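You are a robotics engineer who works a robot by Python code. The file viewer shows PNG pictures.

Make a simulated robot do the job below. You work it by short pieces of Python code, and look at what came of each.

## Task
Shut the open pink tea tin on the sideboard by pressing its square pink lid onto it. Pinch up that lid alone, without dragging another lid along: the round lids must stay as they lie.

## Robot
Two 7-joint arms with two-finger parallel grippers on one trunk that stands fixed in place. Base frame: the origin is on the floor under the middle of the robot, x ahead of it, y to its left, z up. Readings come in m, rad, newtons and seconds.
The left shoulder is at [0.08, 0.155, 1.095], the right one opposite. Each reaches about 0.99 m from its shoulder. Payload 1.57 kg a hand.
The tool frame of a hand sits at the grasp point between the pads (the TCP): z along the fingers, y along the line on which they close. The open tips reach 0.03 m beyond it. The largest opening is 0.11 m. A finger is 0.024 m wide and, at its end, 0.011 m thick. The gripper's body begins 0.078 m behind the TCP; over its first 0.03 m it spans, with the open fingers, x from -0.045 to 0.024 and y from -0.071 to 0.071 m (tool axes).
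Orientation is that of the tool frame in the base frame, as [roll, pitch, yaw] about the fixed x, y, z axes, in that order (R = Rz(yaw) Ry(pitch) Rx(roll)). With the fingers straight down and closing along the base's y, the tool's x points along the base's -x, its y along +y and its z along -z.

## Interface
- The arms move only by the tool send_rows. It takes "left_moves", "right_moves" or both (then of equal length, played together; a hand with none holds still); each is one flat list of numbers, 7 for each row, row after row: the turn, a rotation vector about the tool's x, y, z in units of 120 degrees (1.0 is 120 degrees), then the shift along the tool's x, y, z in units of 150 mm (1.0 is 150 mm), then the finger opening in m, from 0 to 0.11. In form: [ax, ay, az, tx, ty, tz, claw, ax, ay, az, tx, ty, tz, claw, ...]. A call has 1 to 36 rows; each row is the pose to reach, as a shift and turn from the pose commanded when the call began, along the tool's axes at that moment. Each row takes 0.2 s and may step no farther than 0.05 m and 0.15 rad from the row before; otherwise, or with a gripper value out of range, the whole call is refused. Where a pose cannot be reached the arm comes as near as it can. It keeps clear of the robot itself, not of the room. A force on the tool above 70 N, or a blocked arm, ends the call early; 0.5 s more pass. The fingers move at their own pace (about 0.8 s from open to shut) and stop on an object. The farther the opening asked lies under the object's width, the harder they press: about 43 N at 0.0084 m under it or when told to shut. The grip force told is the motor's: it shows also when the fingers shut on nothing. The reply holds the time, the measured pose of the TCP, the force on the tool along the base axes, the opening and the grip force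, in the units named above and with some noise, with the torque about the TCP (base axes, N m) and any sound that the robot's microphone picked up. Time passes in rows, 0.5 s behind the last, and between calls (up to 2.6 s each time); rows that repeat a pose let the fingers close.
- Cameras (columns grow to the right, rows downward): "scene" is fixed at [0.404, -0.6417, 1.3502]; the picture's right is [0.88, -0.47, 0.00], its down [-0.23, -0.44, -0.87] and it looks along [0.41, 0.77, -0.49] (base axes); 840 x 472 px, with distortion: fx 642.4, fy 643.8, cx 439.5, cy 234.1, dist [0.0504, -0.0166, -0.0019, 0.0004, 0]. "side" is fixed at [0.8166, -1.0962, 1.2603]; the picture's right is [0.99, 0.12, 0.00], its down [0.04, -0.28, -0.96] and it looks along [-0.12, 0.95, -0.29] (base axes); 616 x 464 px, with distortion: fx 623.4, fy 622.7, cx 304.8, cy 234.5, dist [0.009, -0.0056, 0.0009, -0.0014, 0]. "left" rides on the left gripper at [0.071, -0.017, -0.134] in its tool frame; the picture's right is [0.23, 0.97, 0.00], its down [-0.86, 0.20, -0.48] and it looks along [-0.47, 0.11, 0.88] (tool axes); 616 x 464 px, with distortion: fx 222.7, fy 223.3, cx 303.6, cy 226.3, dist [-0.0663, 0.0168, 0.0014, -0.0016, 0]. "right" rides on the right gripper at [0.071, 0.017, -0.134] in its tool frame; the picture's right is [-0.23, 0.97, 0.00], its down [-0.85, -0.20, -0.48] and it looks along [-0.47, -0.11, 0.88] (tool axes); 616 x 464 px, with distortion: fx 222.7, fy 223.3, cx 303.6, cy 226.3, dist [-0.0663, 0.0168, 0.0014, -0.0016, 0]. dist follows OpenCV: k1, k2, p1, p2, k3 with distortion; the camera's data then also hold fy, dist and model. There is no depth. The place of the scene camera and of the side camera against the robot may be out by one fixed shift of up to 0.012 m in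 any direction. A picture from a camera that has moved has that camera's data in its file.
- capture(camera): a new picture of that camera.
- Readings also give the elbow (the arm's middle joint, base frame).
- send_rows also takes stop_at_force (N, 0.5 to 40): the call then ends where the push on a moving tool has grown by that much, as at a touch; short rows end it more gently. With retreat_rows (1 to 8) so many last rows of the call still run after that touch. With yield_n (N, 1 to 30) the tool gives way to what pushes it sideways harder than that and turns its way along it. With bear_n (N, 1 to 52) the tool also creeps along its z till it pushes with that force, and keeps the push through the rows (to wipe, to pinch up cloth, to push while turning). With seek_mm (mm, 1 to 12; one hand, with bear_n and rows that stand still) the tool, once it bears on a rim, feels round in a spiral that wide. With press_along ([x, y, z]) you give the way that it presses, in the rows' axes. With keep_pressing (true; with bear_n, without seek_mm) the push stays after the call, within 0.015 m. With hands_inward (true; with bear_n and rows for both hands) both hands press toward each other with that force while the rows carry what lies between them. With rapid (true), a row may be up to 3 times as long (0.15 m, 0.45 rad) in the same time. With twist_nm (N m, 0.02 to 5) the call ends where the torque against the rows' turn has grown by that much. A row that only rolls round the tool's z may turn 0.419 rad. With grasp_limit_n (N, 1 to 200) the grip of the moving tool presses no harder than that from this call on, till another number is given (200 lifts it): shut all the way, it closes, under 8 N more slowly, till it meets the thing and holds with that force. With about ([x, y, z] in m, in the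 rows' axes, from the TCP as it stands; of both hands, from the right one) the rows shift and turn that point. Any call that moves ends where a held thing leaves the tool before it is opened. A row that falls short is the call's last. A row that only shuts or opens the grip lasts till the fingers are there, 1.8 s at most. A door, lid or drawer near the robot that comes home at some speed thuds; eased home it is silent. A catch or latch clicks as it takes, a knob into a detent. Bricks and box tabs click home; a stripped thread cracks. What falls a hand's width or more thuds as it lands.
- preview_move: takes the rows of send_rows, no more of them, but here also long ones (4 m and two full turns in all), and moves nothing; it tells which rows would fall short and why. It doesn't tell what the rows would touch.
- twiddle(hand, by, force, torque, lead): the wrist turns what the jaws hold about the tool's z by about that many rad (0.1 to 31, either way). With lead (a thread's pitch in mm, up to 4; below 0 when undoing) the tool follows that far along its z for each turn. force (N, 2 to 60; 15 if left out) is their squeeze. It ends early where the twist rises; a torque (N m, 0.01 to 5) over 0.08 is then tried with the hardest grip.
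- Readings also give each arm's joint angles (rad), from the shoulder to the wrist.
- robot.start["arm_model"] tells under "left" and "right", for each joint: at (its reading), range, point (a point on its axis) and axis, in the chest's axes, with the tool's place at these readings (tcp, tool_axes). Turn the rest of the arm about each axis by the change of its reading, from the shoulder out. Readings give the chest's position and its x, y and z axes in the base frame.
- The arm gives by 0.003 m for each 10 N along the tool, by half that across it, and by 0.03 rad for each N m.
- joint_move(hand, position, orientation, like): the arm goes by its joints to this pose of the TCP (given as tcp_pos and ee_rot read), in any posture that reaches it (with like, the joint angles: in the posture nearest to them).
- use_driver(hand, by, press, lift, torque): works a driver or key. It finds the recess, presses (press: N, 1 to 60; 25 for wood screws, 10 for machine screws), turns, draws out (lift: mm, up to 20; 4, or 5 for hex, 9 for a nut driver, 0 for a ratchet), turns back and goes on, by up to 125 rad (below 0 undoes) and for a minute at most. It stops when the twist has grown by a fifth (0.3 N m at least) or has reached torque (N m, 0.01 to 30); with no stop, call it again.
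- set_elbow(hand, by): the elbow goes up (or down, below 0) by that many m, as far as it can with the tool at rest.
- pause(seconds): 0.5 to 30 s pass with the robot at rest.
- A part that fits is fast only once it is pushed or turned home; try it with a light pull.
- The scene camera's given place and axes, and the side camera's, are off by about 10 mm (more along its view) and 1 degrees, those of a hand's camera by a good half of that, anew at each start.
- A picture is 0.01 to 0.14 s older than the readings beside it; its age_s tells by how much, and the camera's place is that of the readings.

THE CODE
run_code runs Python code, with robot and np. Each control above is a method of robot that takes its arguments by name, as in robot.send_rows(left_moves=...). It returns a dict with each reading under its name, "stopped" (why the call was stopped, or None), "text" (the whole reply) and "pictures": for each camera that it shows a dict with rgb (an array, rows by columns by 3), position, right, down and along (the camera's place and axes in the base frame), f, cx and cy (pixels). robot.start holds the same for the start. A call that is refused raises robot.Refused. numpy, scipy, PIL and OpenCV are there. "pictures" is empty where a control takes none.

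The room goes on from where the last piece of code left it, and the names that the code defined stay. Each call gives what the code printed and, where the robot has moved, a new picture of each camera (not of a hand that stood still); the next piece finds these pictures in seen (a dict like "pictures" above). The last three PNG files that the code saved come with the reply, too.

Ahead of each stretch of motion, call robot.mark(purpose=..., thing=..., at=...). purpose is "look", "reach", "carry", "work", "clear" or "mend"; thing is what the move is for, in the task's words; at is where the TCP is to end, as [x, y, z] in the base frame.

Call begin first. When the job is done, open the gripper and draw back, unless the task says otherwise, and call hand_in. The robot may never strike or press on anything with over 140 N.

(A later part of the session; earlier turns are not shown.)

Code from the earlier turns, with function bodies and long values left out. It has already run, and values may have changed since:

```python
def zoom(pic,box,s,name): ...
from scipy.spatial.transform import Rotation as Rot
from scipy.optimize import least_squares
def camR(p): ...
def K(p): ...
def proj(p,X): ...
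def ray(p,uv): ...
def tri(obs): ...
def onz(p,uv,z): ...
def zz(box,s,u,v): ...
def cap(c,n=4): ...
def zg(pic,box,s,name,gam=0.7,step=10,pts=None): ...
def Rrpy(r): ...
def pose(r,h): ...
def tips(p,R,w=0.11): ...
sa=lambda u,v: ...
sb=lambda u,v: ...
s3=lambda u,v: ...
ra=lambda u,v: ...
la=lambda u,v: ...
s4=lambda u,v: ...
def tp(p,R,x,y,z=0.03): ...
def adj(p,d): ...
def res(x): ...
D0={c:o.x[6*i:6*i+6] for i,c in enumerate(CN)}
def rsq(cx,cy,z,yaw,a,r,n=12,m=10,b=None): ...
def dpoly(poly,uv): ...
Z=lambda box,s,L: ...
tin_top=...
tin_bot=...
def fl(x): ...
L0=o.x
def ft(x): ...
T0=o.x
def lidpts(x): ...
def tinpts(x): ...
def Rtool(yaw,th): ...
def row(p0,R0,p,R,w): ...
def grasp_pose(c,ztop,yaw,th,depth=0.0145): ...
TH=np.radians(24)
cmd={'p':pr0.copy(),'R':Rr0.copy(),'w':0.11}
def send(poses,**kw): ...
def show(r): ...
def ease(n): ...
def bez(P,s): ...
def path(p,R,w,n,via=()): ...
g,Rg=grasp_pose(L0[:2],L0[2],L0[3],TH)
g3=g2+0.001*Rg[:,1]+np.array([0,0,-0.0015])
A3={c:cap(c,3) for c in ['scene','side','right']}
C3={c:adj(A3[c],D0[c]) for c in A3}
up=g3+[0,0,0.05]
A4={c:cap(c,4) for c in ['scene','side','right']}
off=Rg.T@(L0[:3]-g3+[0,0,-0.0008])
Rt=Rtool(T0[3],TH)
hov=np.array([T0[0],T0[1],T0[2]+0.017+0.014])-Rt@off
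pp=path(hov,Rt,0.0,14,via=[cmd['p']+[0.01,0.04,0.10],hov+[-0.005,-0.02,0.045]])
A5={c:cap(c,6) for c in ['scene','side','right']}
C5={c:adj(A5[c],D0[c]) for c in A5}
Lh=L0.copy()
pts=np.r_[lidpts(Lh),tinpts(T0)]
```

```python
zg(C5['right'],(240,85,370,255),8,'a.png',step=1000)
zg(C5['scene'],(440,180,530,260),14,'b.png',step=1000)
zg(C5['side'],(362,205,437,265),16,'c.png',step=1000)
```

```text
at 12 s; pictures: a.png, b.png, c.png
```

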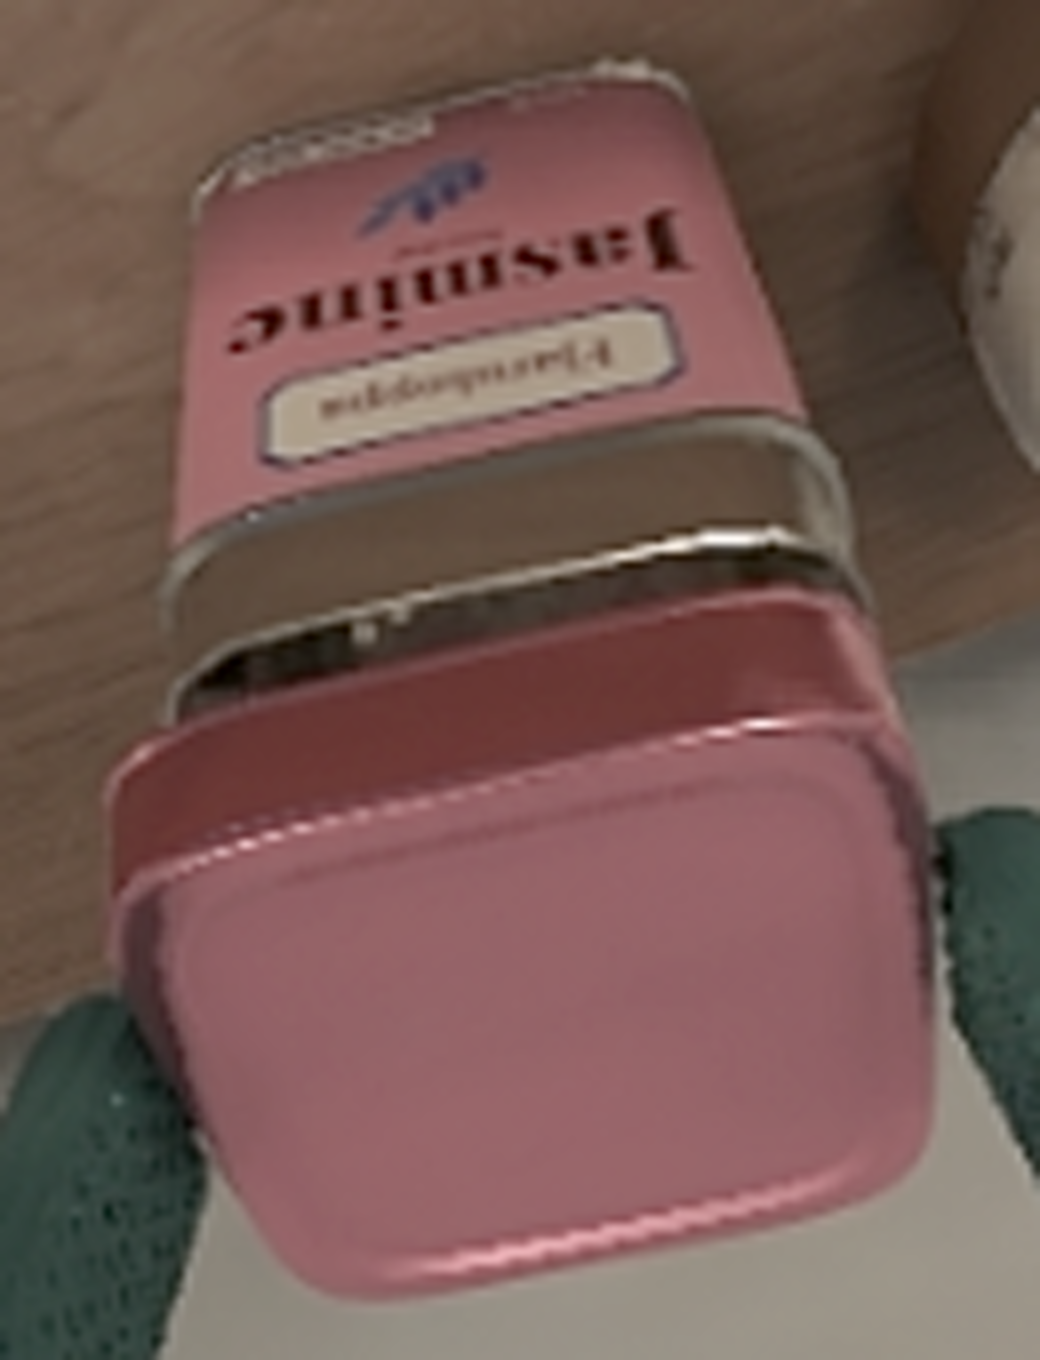

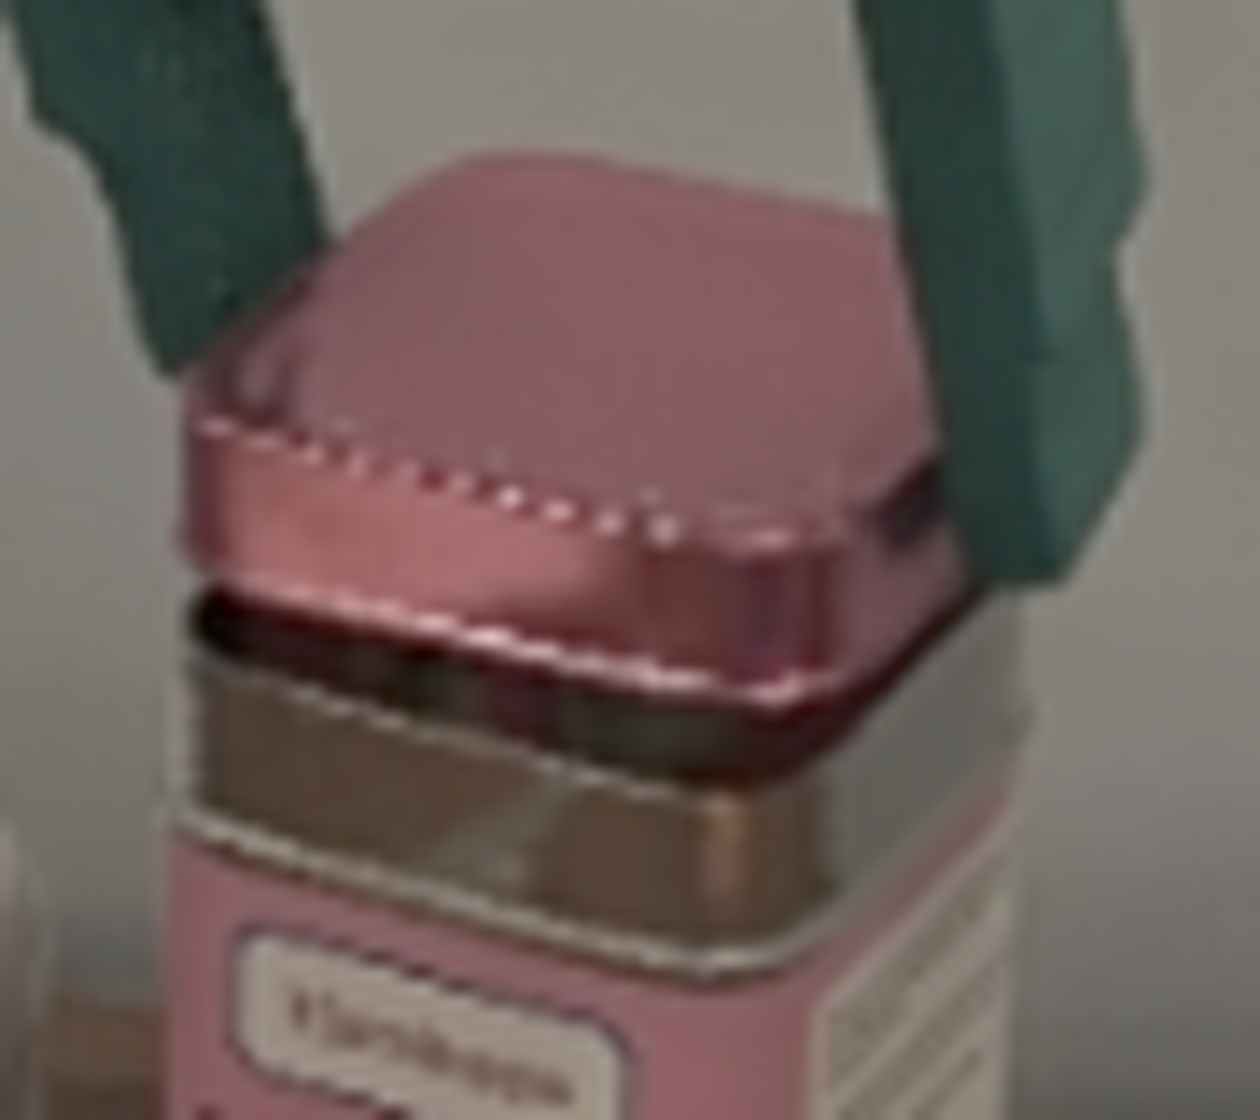

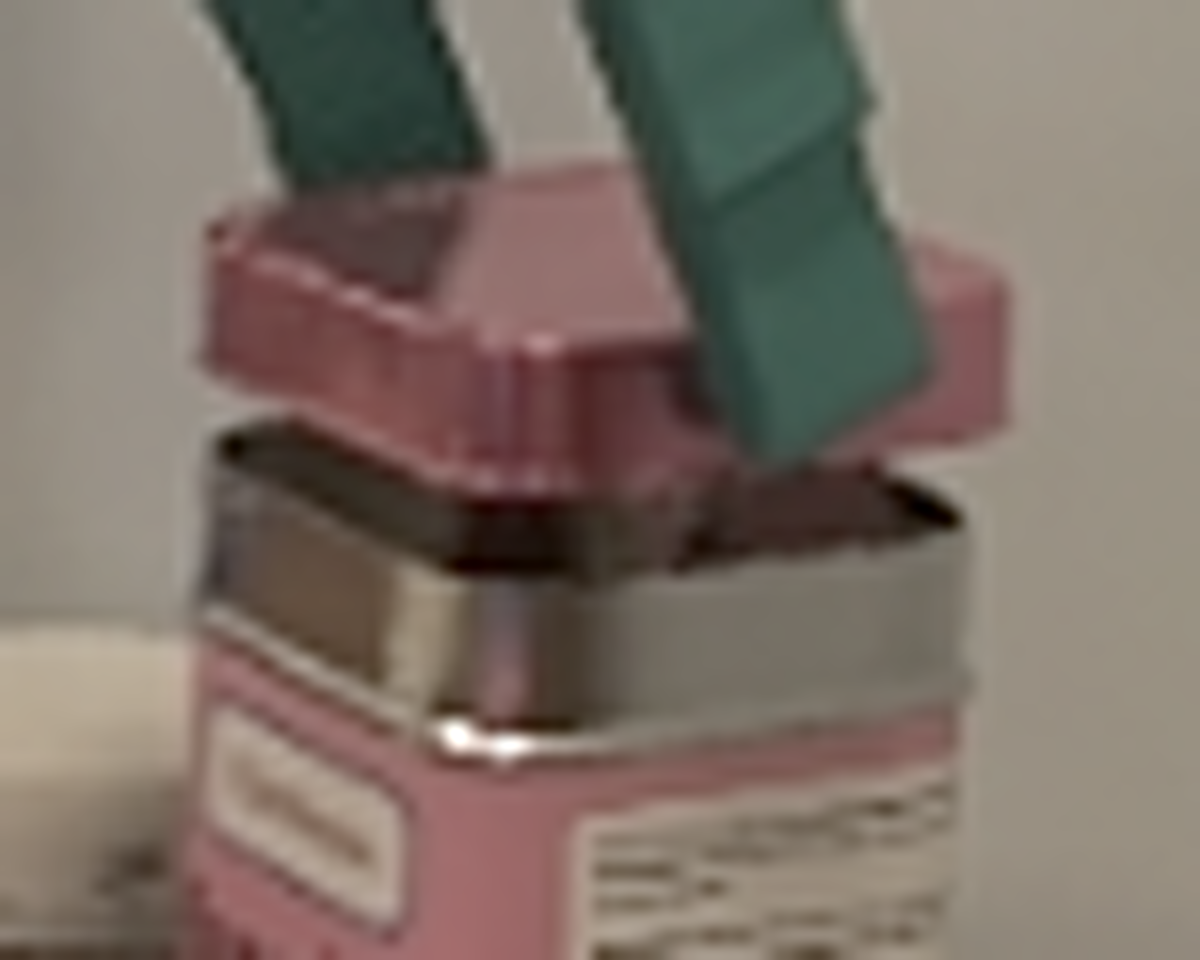

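```python
ZR=lambda L:Z((240,85),8,L); ZS=lambda L:Z((440,180),14,L); ZD=lambda L:Z((362,205),16,L)
lt={'right':ZR([(113,925),(150,880),(240,848),(400,806),(560,767),(700,733),(770,722),(860,720),(912,765),(933,900),(937,1040),(932,1130),(890,1195),(800,1222),(600,1265),(450,1294),(360,1303),(290,1275),(230,1190),(160,1055),(122,985)]),
'scene':ZS([(520,148),(620,158),(750,187),(870,213),(430,172),(350,228),(270,300),(190,385),(215,427),(350,462),(510,497),(665,530),(765,540),(830,532)]),
'side':ZD([(208,235),(260,205),(400,184),(520,167),(600,159),(940,240),(1005,275),(940,300),(660,342),(540,348),(470,340),(380,303),(290,268)])}
lb={'right':ZR([(104,810),(125,762),(200,722),(350,682),(500,645),(650,608),(760,588),(830,593),(868,630)]),
'scene':ZS([(184,550),(230,588),(350,614),(490,647),(650,686),(760,704),(830,692),(900,642),(960,592)]),
'side':ZD([(200,360),(260,398),(350,443),(450,490),(530,500),(620,494),(900,455),(970,442),(1012,418)])}
tt={'right':ZR([(172,705),(200,670),(270,637),(450,597),(600,561),(700,540),(770,535),(830,552),(866,595)]),
'scene':np.r_[tin_top['scene'],ZS([(188,630),(240,675),(340,708),(450,738),(560,768),(700,795),(790,785),(870,725),(960,632)])],
'side':np.r_[tin_top['side'],ZD([(212,450),(290,495),(380,548),(450,577),(560,580),(720,573),(860,550),(966,520)])]}
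ts={'right':ZR([(165,600),(195,552),(260,517),(400,482),(560,445),(700,416),(770,418),(820,447),(848,495)]),
'scene':ZS([(172,810),(230,843),(350,878),(480,912),(600,945),(705,968),(790,955),(870,895),(950,815),(1028,725)]),
'side':ZD([(200,605),(280,655),(370,705),(455,742),(510,750),(640,745),(800,722),(920,703),(970,680)])}
tb={'right':ZR([(196,200),(230,155),(300,130),(450,98),(560,74),(630,68),(680,85)]),'scene':tin_bot['scene'],'side':tin_bot['side']}
def ring(c,R,dz,a,r): return c+rsq(0,0,dz,0,a,r)@R.T
def unpack(x):
    Rl=Rot.from_euler('z',x[3]).as_matrix()@Rot.from_rotvec([x[4],x[5],0]).as_matrix(); Rn=Rot.from_euler('z',x[13]).as_matrix()
    rings=[ring(x[:3],Rl,x[9],x[6],x[7]),ring(x[:3],Rl,0,x[8],x[7]+(x[8]-x[6])/2),ring(x[10:13],Rn,0,x[14],x[15]),ring(x[10:13],Rn,-x[16],x[17],x[15]+(x[17]-x[14])/2),ring(x[10:13],Rn,-x[18],x[19],x[15]+(x[19]-x[14])/2)]
    C=dict(C5);C['right']=adj(C5['right'],x[20:26]); C['side']=adj(C5['side'],np.r_[x[26:29],0,0,0])
    return rings,C
def fj(x):
    rings,C=unpack(x); r=[]
    for rg,ob in zip(rings,[lt,lb,tt,ts,tb]):
        for c in ob: r+=list(dpoly(proj(C[c],rg),ob[c])/0.4)
    return np.r_[r,x[20:23]/0.005,x[23:26]/0.008,x[26:29]/0.002]
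x0=np.r_[Lh[0],Lh[1],Lh[2]-0.018,T0[3],0,0,0.073,0.013,0.074,0.017,T0[:4],0.0707,0.0128,0.0194,0.073,0.11,0.072,np.zeros(9)]
o=least_squares(fj,x0,x_scale=0.01,loss='soft_l1');xj=o.x
sg=np.sqrt(np.diag(np.linalg.inv(o.jac.T@o.jac)))
print('lid',xj[:10],'\ntin',xj[10:20],'\ncam',xj[20:],np.std(o.fun));print(sg)
d=xj[10:13]-xj[:3];print('tin-lid',d,'in tin axes',Rot.from_euler('z',-xj[13]).apply(d),'dyaw',np.degrees(xj[13]-xj[3]),'tilt',np.degrees(xj[4:6]))
rings,C=unpack(xj);pts=np.concatenate(rings)
zg(C5['right'],(240,85,370,255),8,'a.png',step=1000,pts=proj(C['right'],pts))
zg(C5['scene'],(440,180,530,260),12,'b.png',step=1000,pts=proj(C['scene'],pts))
zg(C5['side'],(362,205,437,265),14,'c.png',step=1000,pts=proj(C['side'],pts))
```

```text
lid [ 0.8587  0.054   0.9278  0.5682 -0.0224 -0.0065  0.0742  0.0128  0.0759  0.0171] 
tin [0.8573 0.0564 0.9156 0.5512 0.0715 0.0133 0.0186 0.0746 0.109  0.0736] 
cam [-0.002   0.0021 -0.0028 -0.001   0.0011 -0.0014  0.0015  0.0001  0.0002] 0.7244774304934373
[0.0019 0.0029 0.0018 0.0088 0.0047 0.0047 0.0006 0.0006 0.0007 0.0003 0.0018 0.0029 0.0018 0.0081 0.0005 0.0006 0.0003 0.0007 0.0007 0.0012 0.0021
 0.0008 0.0027 0.004  0.0056 0.0046 0.0017 0.001  0.0019]
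tin-lid [-0.0014  0.0023 -0.0121] in tin axes [-0.      0.0028 -0.0121] dyaw -0.9739750670506366 tilt [-1.2858 -0.3729]
at 12 s; pictures: a.png, b.png, c.png
```

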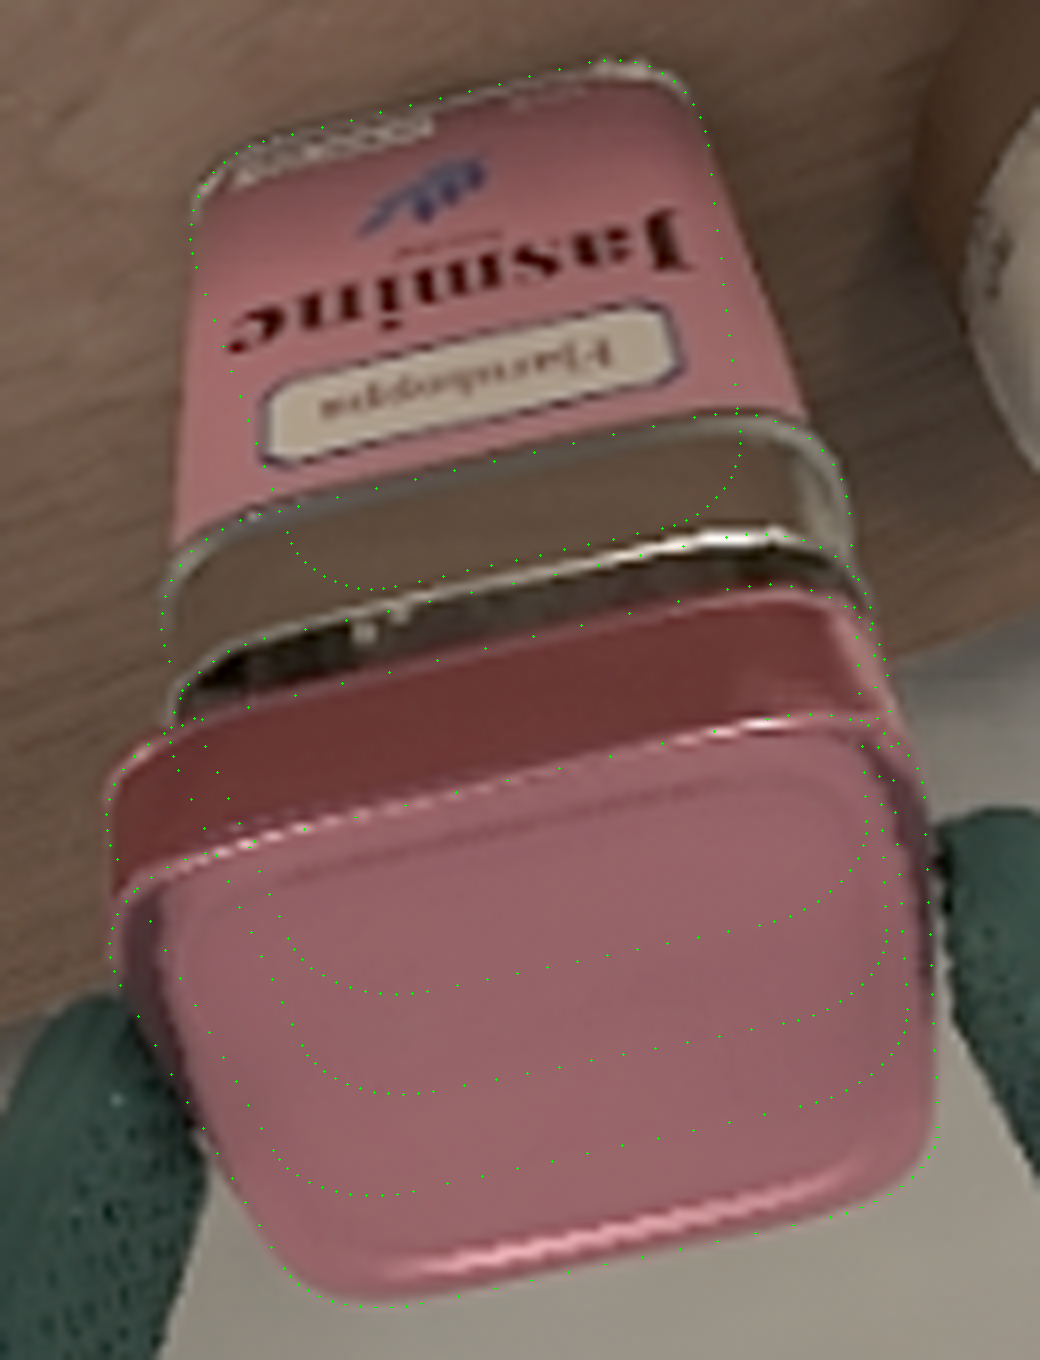

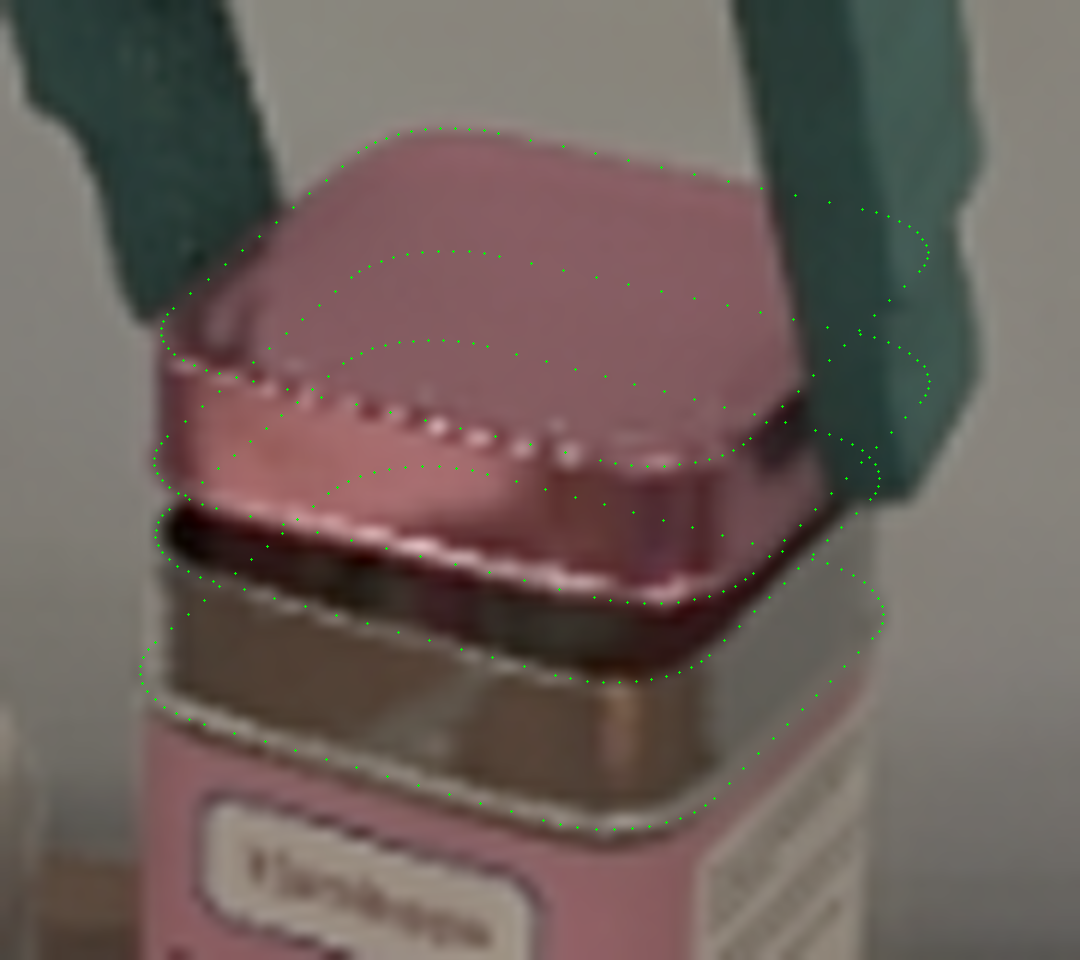

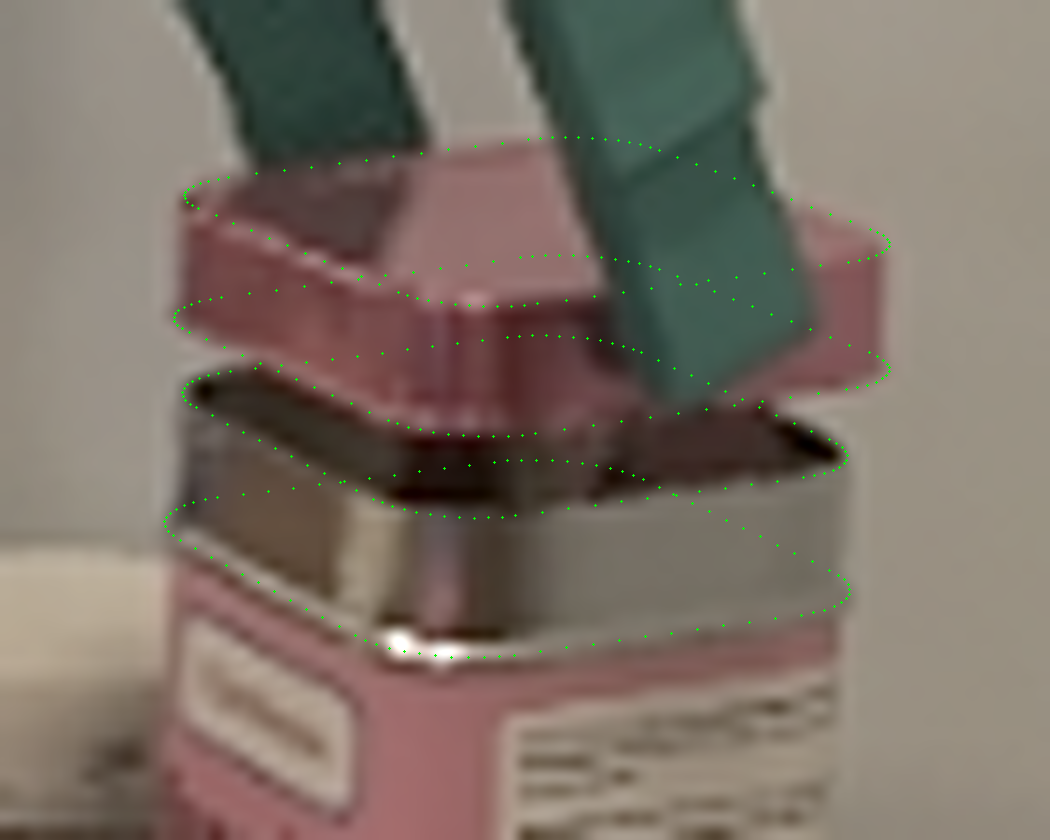

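```python
u=np.array([np.cos(xj[13]),np.sin(xj[13]),0]);v=np.array([-u[1],u[0],0]);kz=np.array([0,0,1.])
offb=off+Rg.T@np.array([0,0,-0.018])
cb=cmd['p']+cmd['R']@offb
Rn=Rot.from_rotvec(np.radians(1.0)*u+np.radians(0.2)*v+np.radians(-0.8)*kz).as_matrix()@cmd['R']
pn=cb+0.0027*v-0.0085*kz-Rn@offb
robot.mark(purpose='carry',thing='square pink lid',at=[float(q) for q in pn])
r6=send(path(pn,Rn,0.0,4))
A6={c:cap(c,6) for c in ['scene','side','right']}
C6={c:adj(A6[c],D0[c]) for c in A6}
zg(C6['right'],(240,85,370,255),8,'a.png',step=1000)
zg(C6['scene'],(440,180,530,260),14,'b.png',step=1000)
zg(C6['side'],(362,205,437,265),16,'c.png',step=1000)
```

```text
stopped None | p [0.8484 0.0516 0.9529] err [-0.0005 -0.0007 -0.0001] rot err [-0.0063 -0.0046  0.0033]
clock: 13.3
right_tcp_pos: [0.8484, 0.0516, 0.9529]
right_ee_rot: [3.131, 0.416, -2.596]
right_ft_force: [0.1, -0.3, -0.3]
right_torque: [-0.03, 0.01, -0.01]
right_width: 0.0809
right_gripper_force: 33.2
right_joint angles: [-0.187, 1.073, 0.12, 0.885, -0.15, 0.829, -0.272]
right_elbow: [0.4337, -0.1106, 1.256]
right joints allow a turn about the tool's z of: [3.665, -2.967]
at 13 s; pictures: scene, right, side, a.png, b.png, c.png
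```

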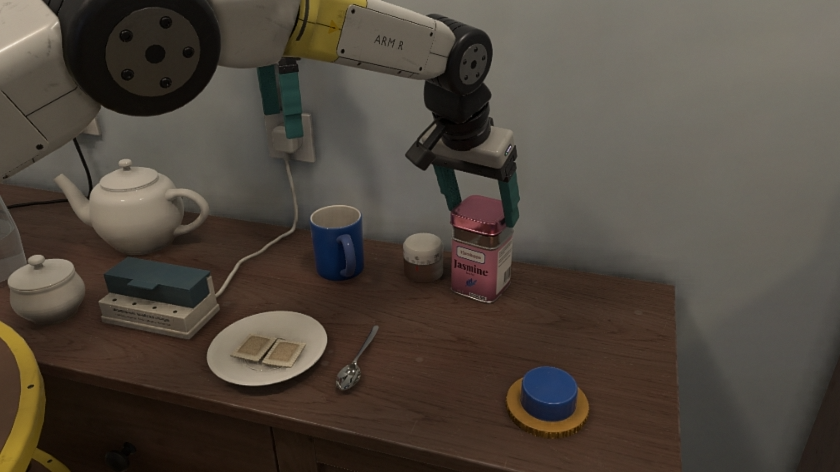

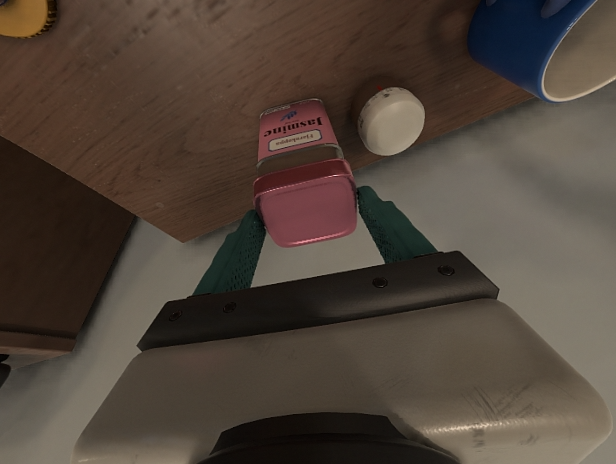

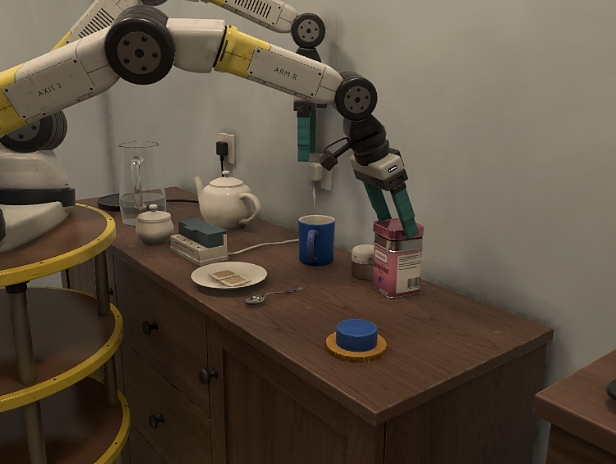

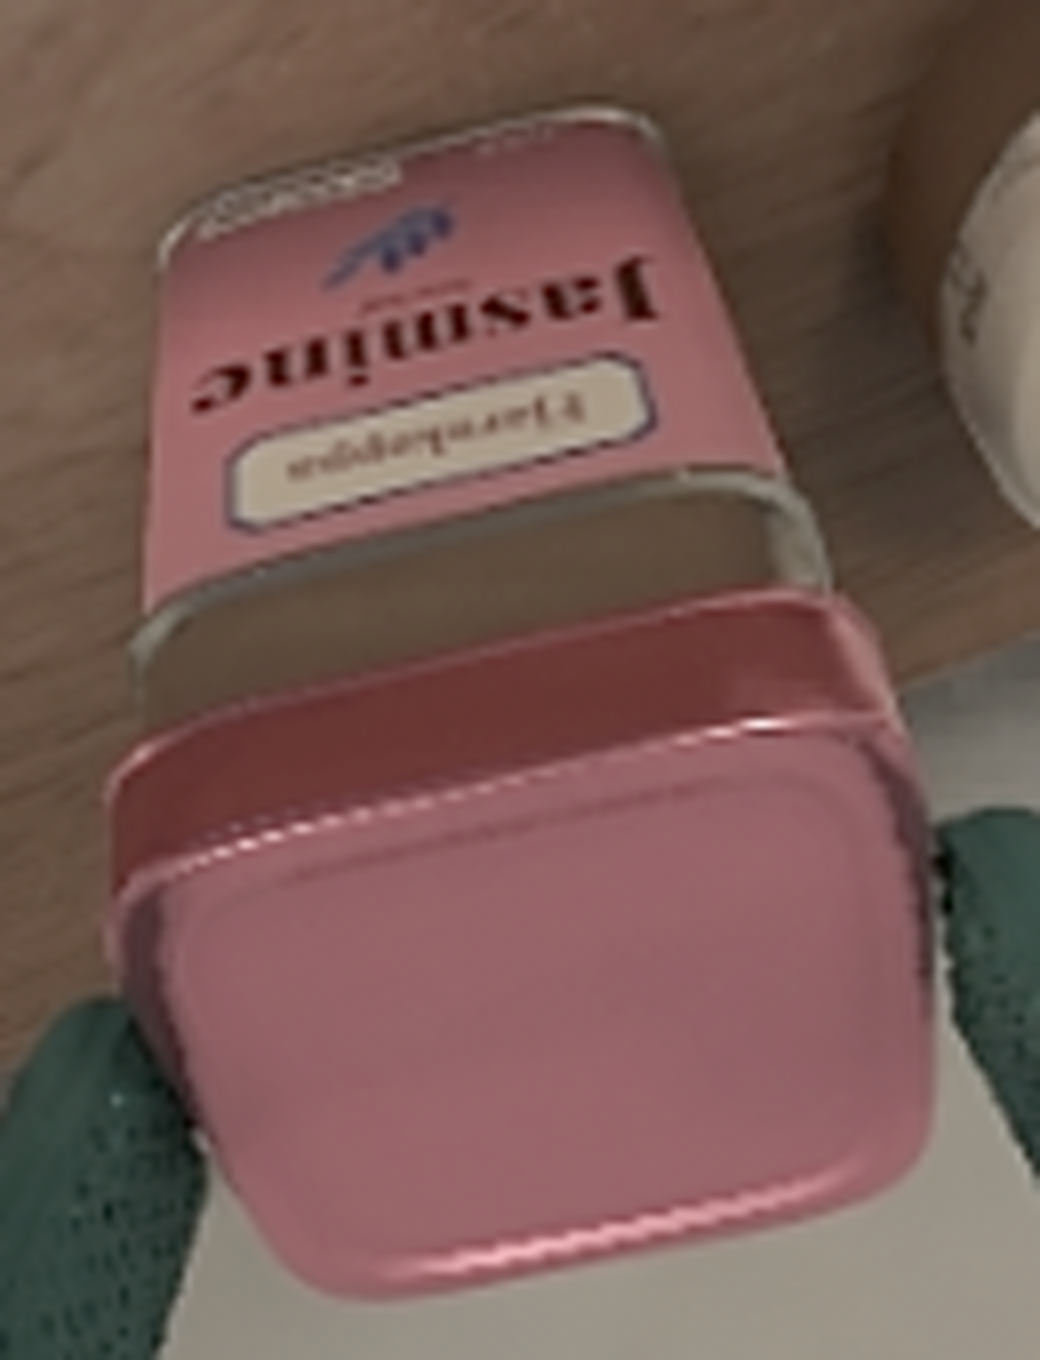

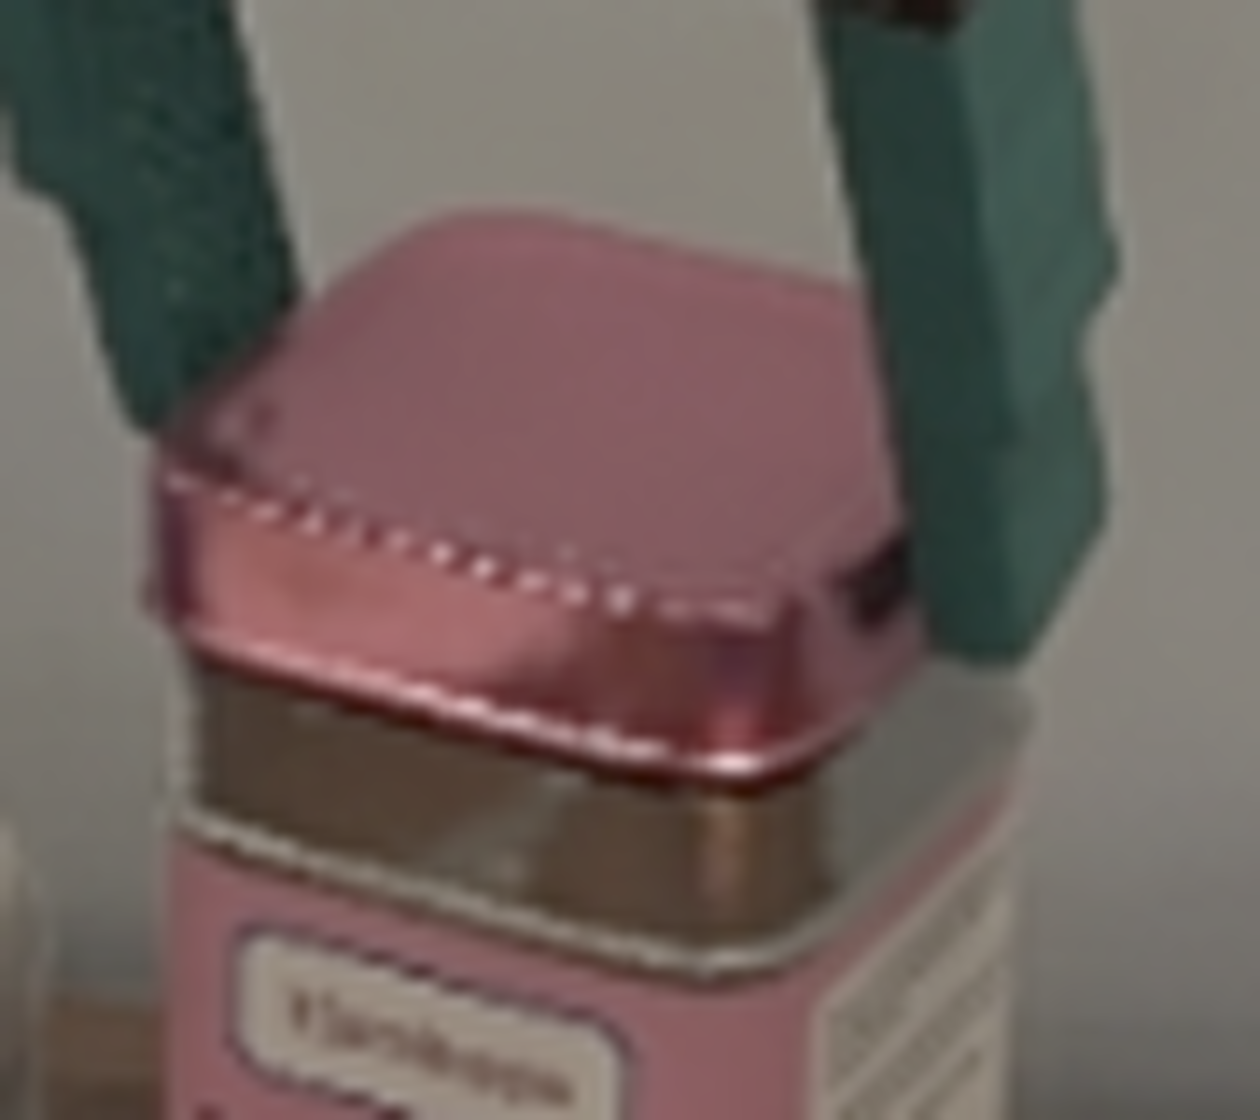

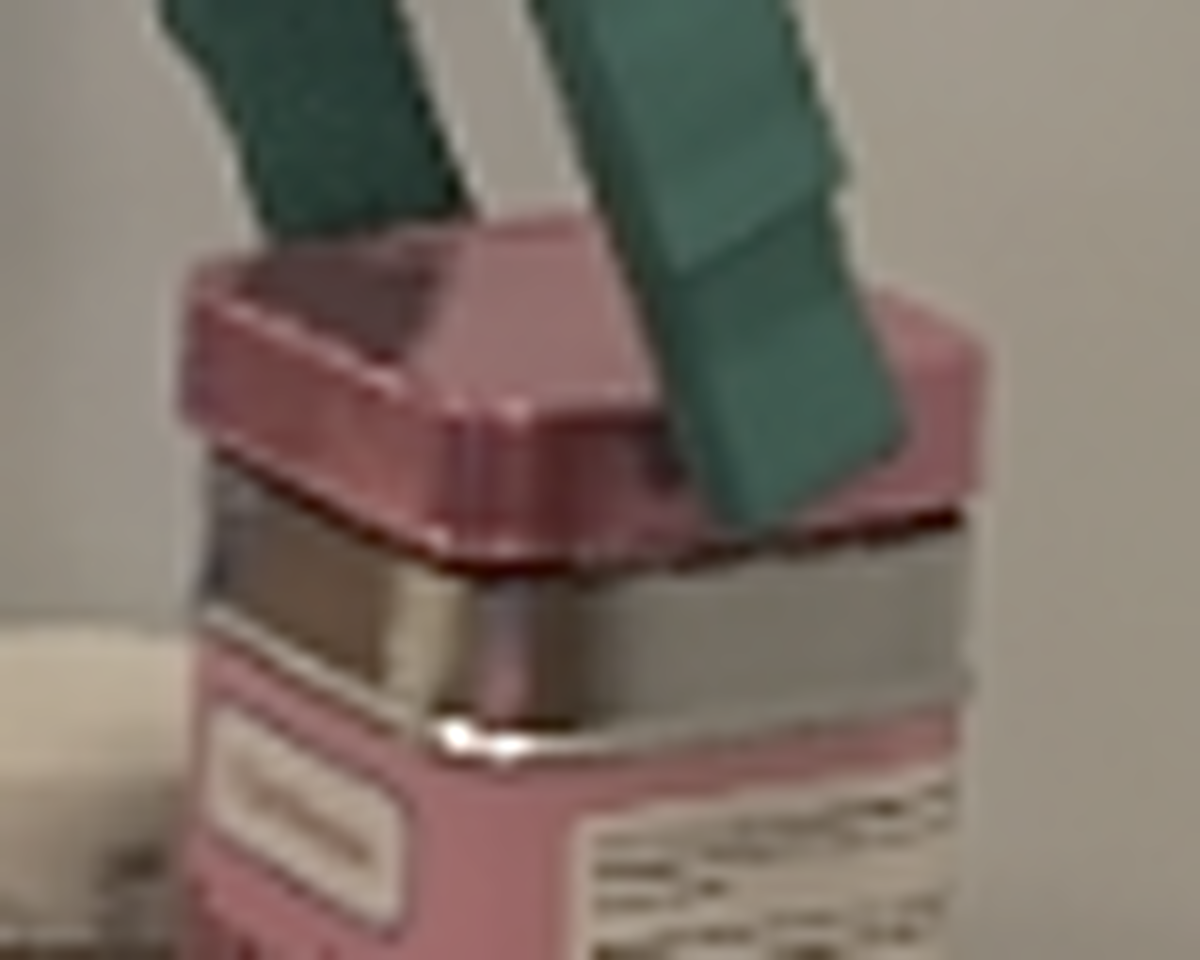

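```python
lt6={'right':lt['right'],
'scene':ZS([(490,205),(590,218),(720,250),(840,278),(400,228),(320,285),(240,355),(157,440),(180,481),(315,522),(482,567),(620,600),(740,612),(800,605)]),
'side':ZD([(185,285),(235,255),(380,235),(500,218),(575,211),(910,300),(985,345),(920,372),(635,405),(512,410),(445,402),(370,370),(270,320)])}
lb6={'right':lb['right'],
'scene':ZS([(146,600),(200,648),(320,680),(460,716),(620,758),(730,778),(800,762),(860,716),(915,668)]),
'side':ZD([(177,410),(240,452),(330,503),(420,553),(500,566),(590,560),(800,538),(900,522),(960,509),(988,490)])}
tt6={'scene':tt['scene'],'side':tt['side']}
ts6={'right':ZR([(131,675),(160,622),(260,574),(400,538),(540,503),(680,473),(740,477),(790,503),(822,552)]),'scene':ts['scene'],'side':ts['side']}
tb6={'right':ZR([(162,250),(197,203),(270,177),(420,142),(530,116),(600,108),(648,125)]),'scene':tin_bot['scene'],'side':tin_bot['side']}
def fit6(Cs,obs,xi):
    idx=[0,1,2,3,4,5,20,21,22,23,24,25]
    def f(y):
        x=xj.copy();x[idx]=y
        rings,C=unpack(x); C['right']=adj(Cs['right'],x[20:26]); r=[]
        for rg,ob in zip(rings,obs):
            for c in ob: r+=list(dpoly(proj(C[c],rg),ob[c])/0.4)
        return np.r_[r,x[20:23]/0.005,x[23:26]/0.008]
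    o=least_squares(f,xi[idx],x_scale=0.01,loss='soft_l1');x=xj.copy();x[idx]=o.x
    d=x[10:13]-x[:3];print('tin-lid in tin axes',Rot.from_euler('z',-x[13]).apply(d),'dyaw',np.degrees(x[13]-x[3]),'tilt',np.degrees(x[4:6]),np.std(o.fun))
    return x
xi=xj.copy();xi[:3]=xj[10:13]+[0,0,0.004]
x6=fit6(C6,[lt6,lb6,tt6,ts6,tb6],xi)
```

```text
tin-lid in tin axes [ 0.0013 -0.0005 -0.0045] dyaw -0.5657670163370287 tilt [-0.0092 -0.2724] 0.7405042634862095
at 13 s; pictures: none, as the robot has not moved
```

```python
cb=cmd['p']+cmd['R']@offb
Rn=Rot.from_rotvec(np.radians(-0.4)*kz).as_matrix()@cmd['R']
pb=cb+0.0011*u-0.0005*v-Rn@offb
poses=[(pb-kz*dz,Rn,0.0) for dz in [0.001,0.0025,0.004,0.0055,0.007,0.009,0.011,0.013,0.015,0.017,0.019,0.021]]
robot.mark(purpose='work',thing='square pink lid onto the tea tin',at=[float(q) for q in poses[-1][0]])
r7=send(poses,stop_at_force=8)
print('down',pb-np.array(r7['right_tcp_pos']))
A7={c:cap(c,6) for c in ['scene','side','right']}
zg(A7['right'],(240,85,370,255),6,'a.png',step=1000)
zg(A7['scene'],(440,180,530,260),12,'b.png',step=1000)
zg(A7['side'],(362,205,437,265),16,'c.png',step=1000)
```

```text
stopped None | p [0.8492 0.0521 0.9357] err [-0.0009 -0.0004  0.0037] rot err [-0.0038 -0.0053  0.0031]
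clock: 15.9
right_tcp_pos: [0.8492, 0.0521, 0.9357]
right_ee_rot: [3.129, 0.418, -2.604]
right_ft_force: [-0.7, 1.2, 5.7]
right_torque: [0.04, -0.06, 0.0]
right_width: 0.0809
right_gripper_force: 32.9
right_joint angles: [-0.185, 1.1, 0.115, 0.887, -0.15, 0.799, -0.265]
right_elbow: [0.4408, -0.1049, 1.2497]
right joints allow a turn about the tool's z of: [3.665, -2.967]
down [0.0009 0.0004 0.0173]
at 16 s; pictures: scene, right, side, a.png, b.png, c.png
```

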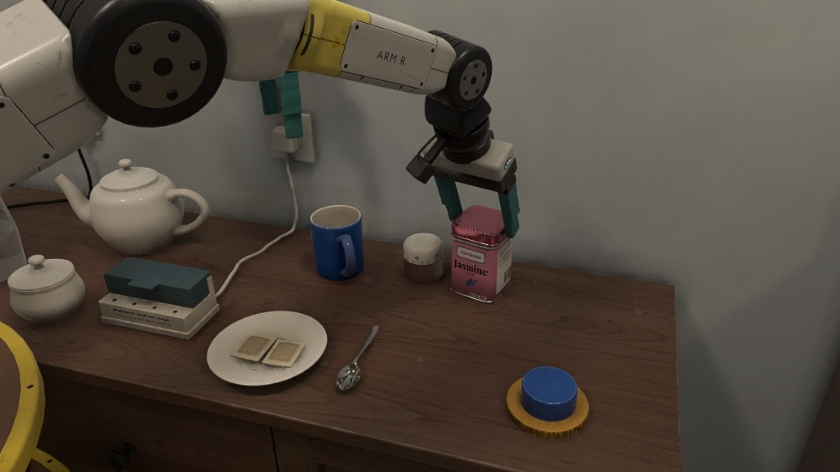

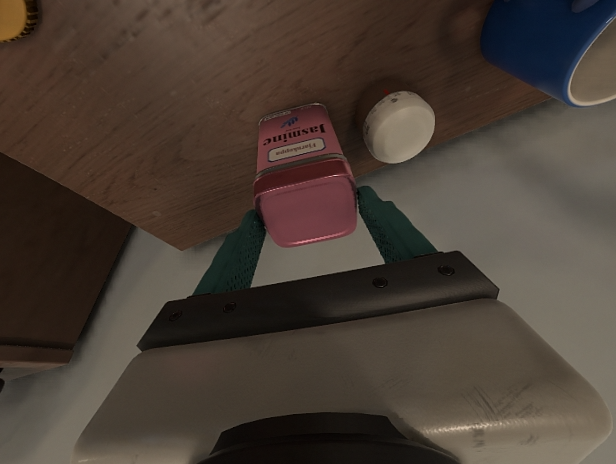

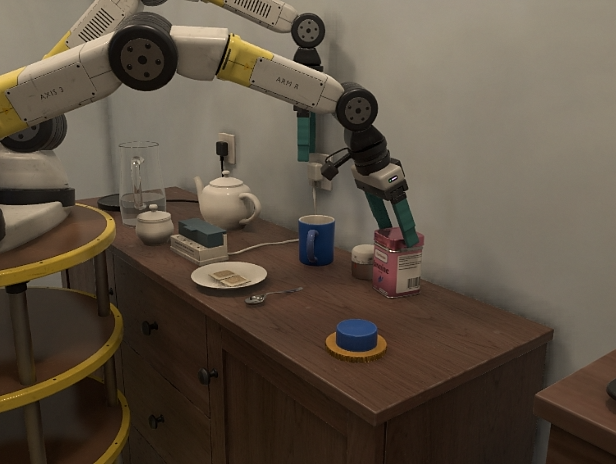

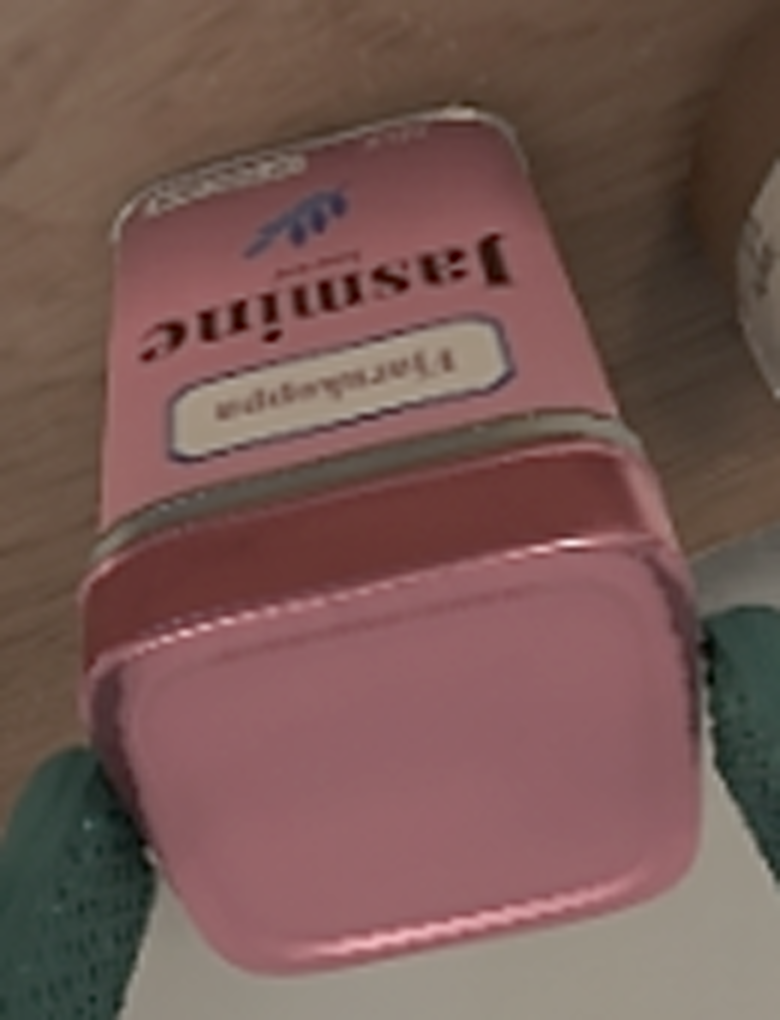

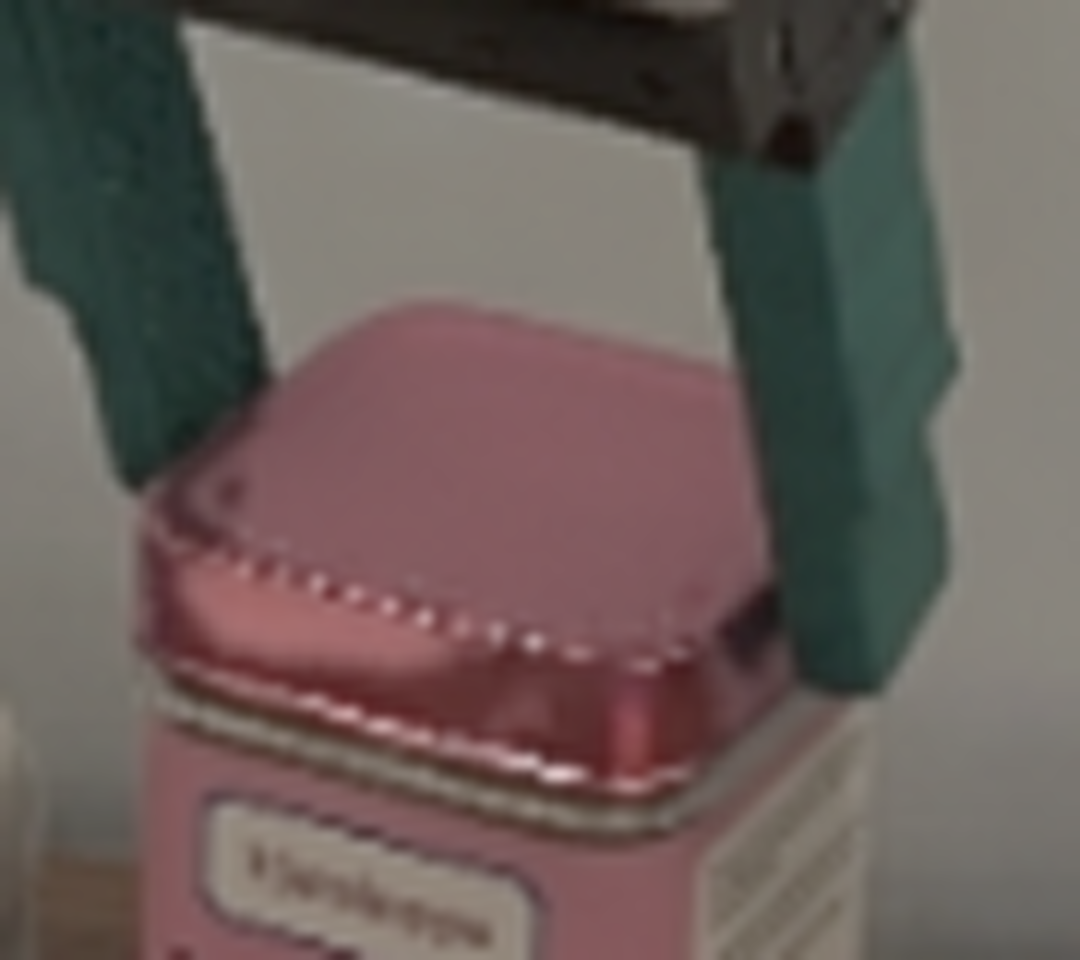

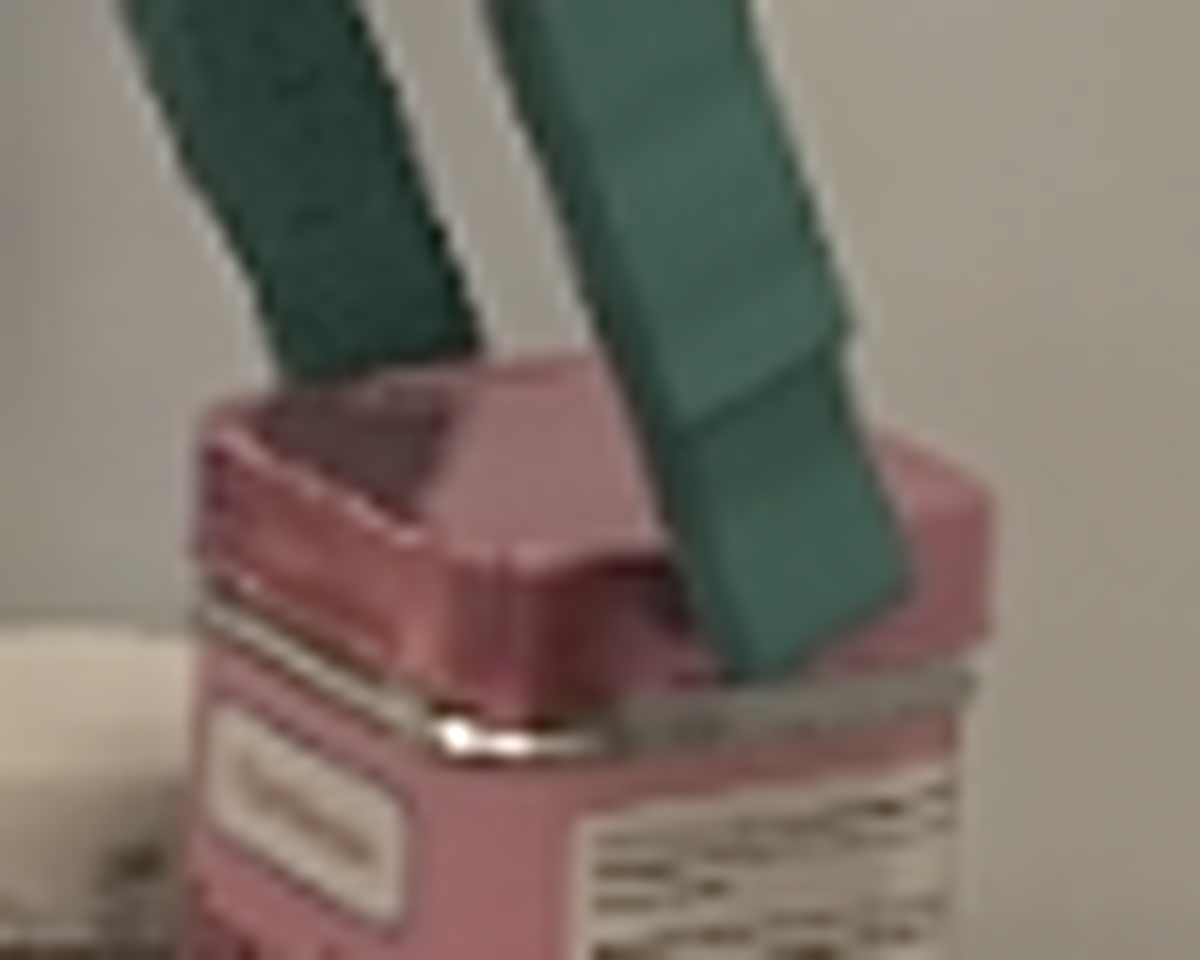

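```python
p7=cmd['p'].copy()
poses=[(p7+(-kz+0.08*u+0.03*v)*dz,Rn,0.0) for dz in np.arange(1,11)*0.0014]
robot.mark(purpose='work',thing='square pink lid onto the tea tin',at=[float(q) for q in p7])
r8=send(poses,stop_at_force=28)
print('down',pb-np.array(r8['right_tcp_pos']))
A8={c:cap(c,6) for c in ['scene','side','right']}
zg(A8['right'],(240,85,370,255),6,'a.png',step=1000)
zg(A8['scene'],(440,180,530,260),12,'b.png',step=1000)
zg(A8['side'],(362,205,437,265),16,'c.png',step=1000)
```

```text
stopped None | p [0.8499 0.0522 0.9338] err [-0.0009 -0.0012  0.0158] rot err [ 0.001  -0.0187  0.0028]
clock: 18.2
right_tcp_pos: [0.8499, 0.0522, 0.9338]
right_ee_rot: [3.132, 0.432, -2.603]
right_ft_force: [-7.0, -2.1, 26.1]
right_torque: [0.08, 0.01, 0.01]
right_width: 0.0809
right_gripper_force: 33.2
right_joint angles: [-0.183, 1.103, 0.115, 0.894, -0.15, 0.778, -0.267]
right_elbow: [0.4382, -0.1045, 1.2429]
right joints allow a turn about the tool's z of: [3.665, -2.967]
heard: snap
down [0.0002 0.0003 0.0192]
at 18 s; pictures: scene, side, a.png, b.png, c.png
```

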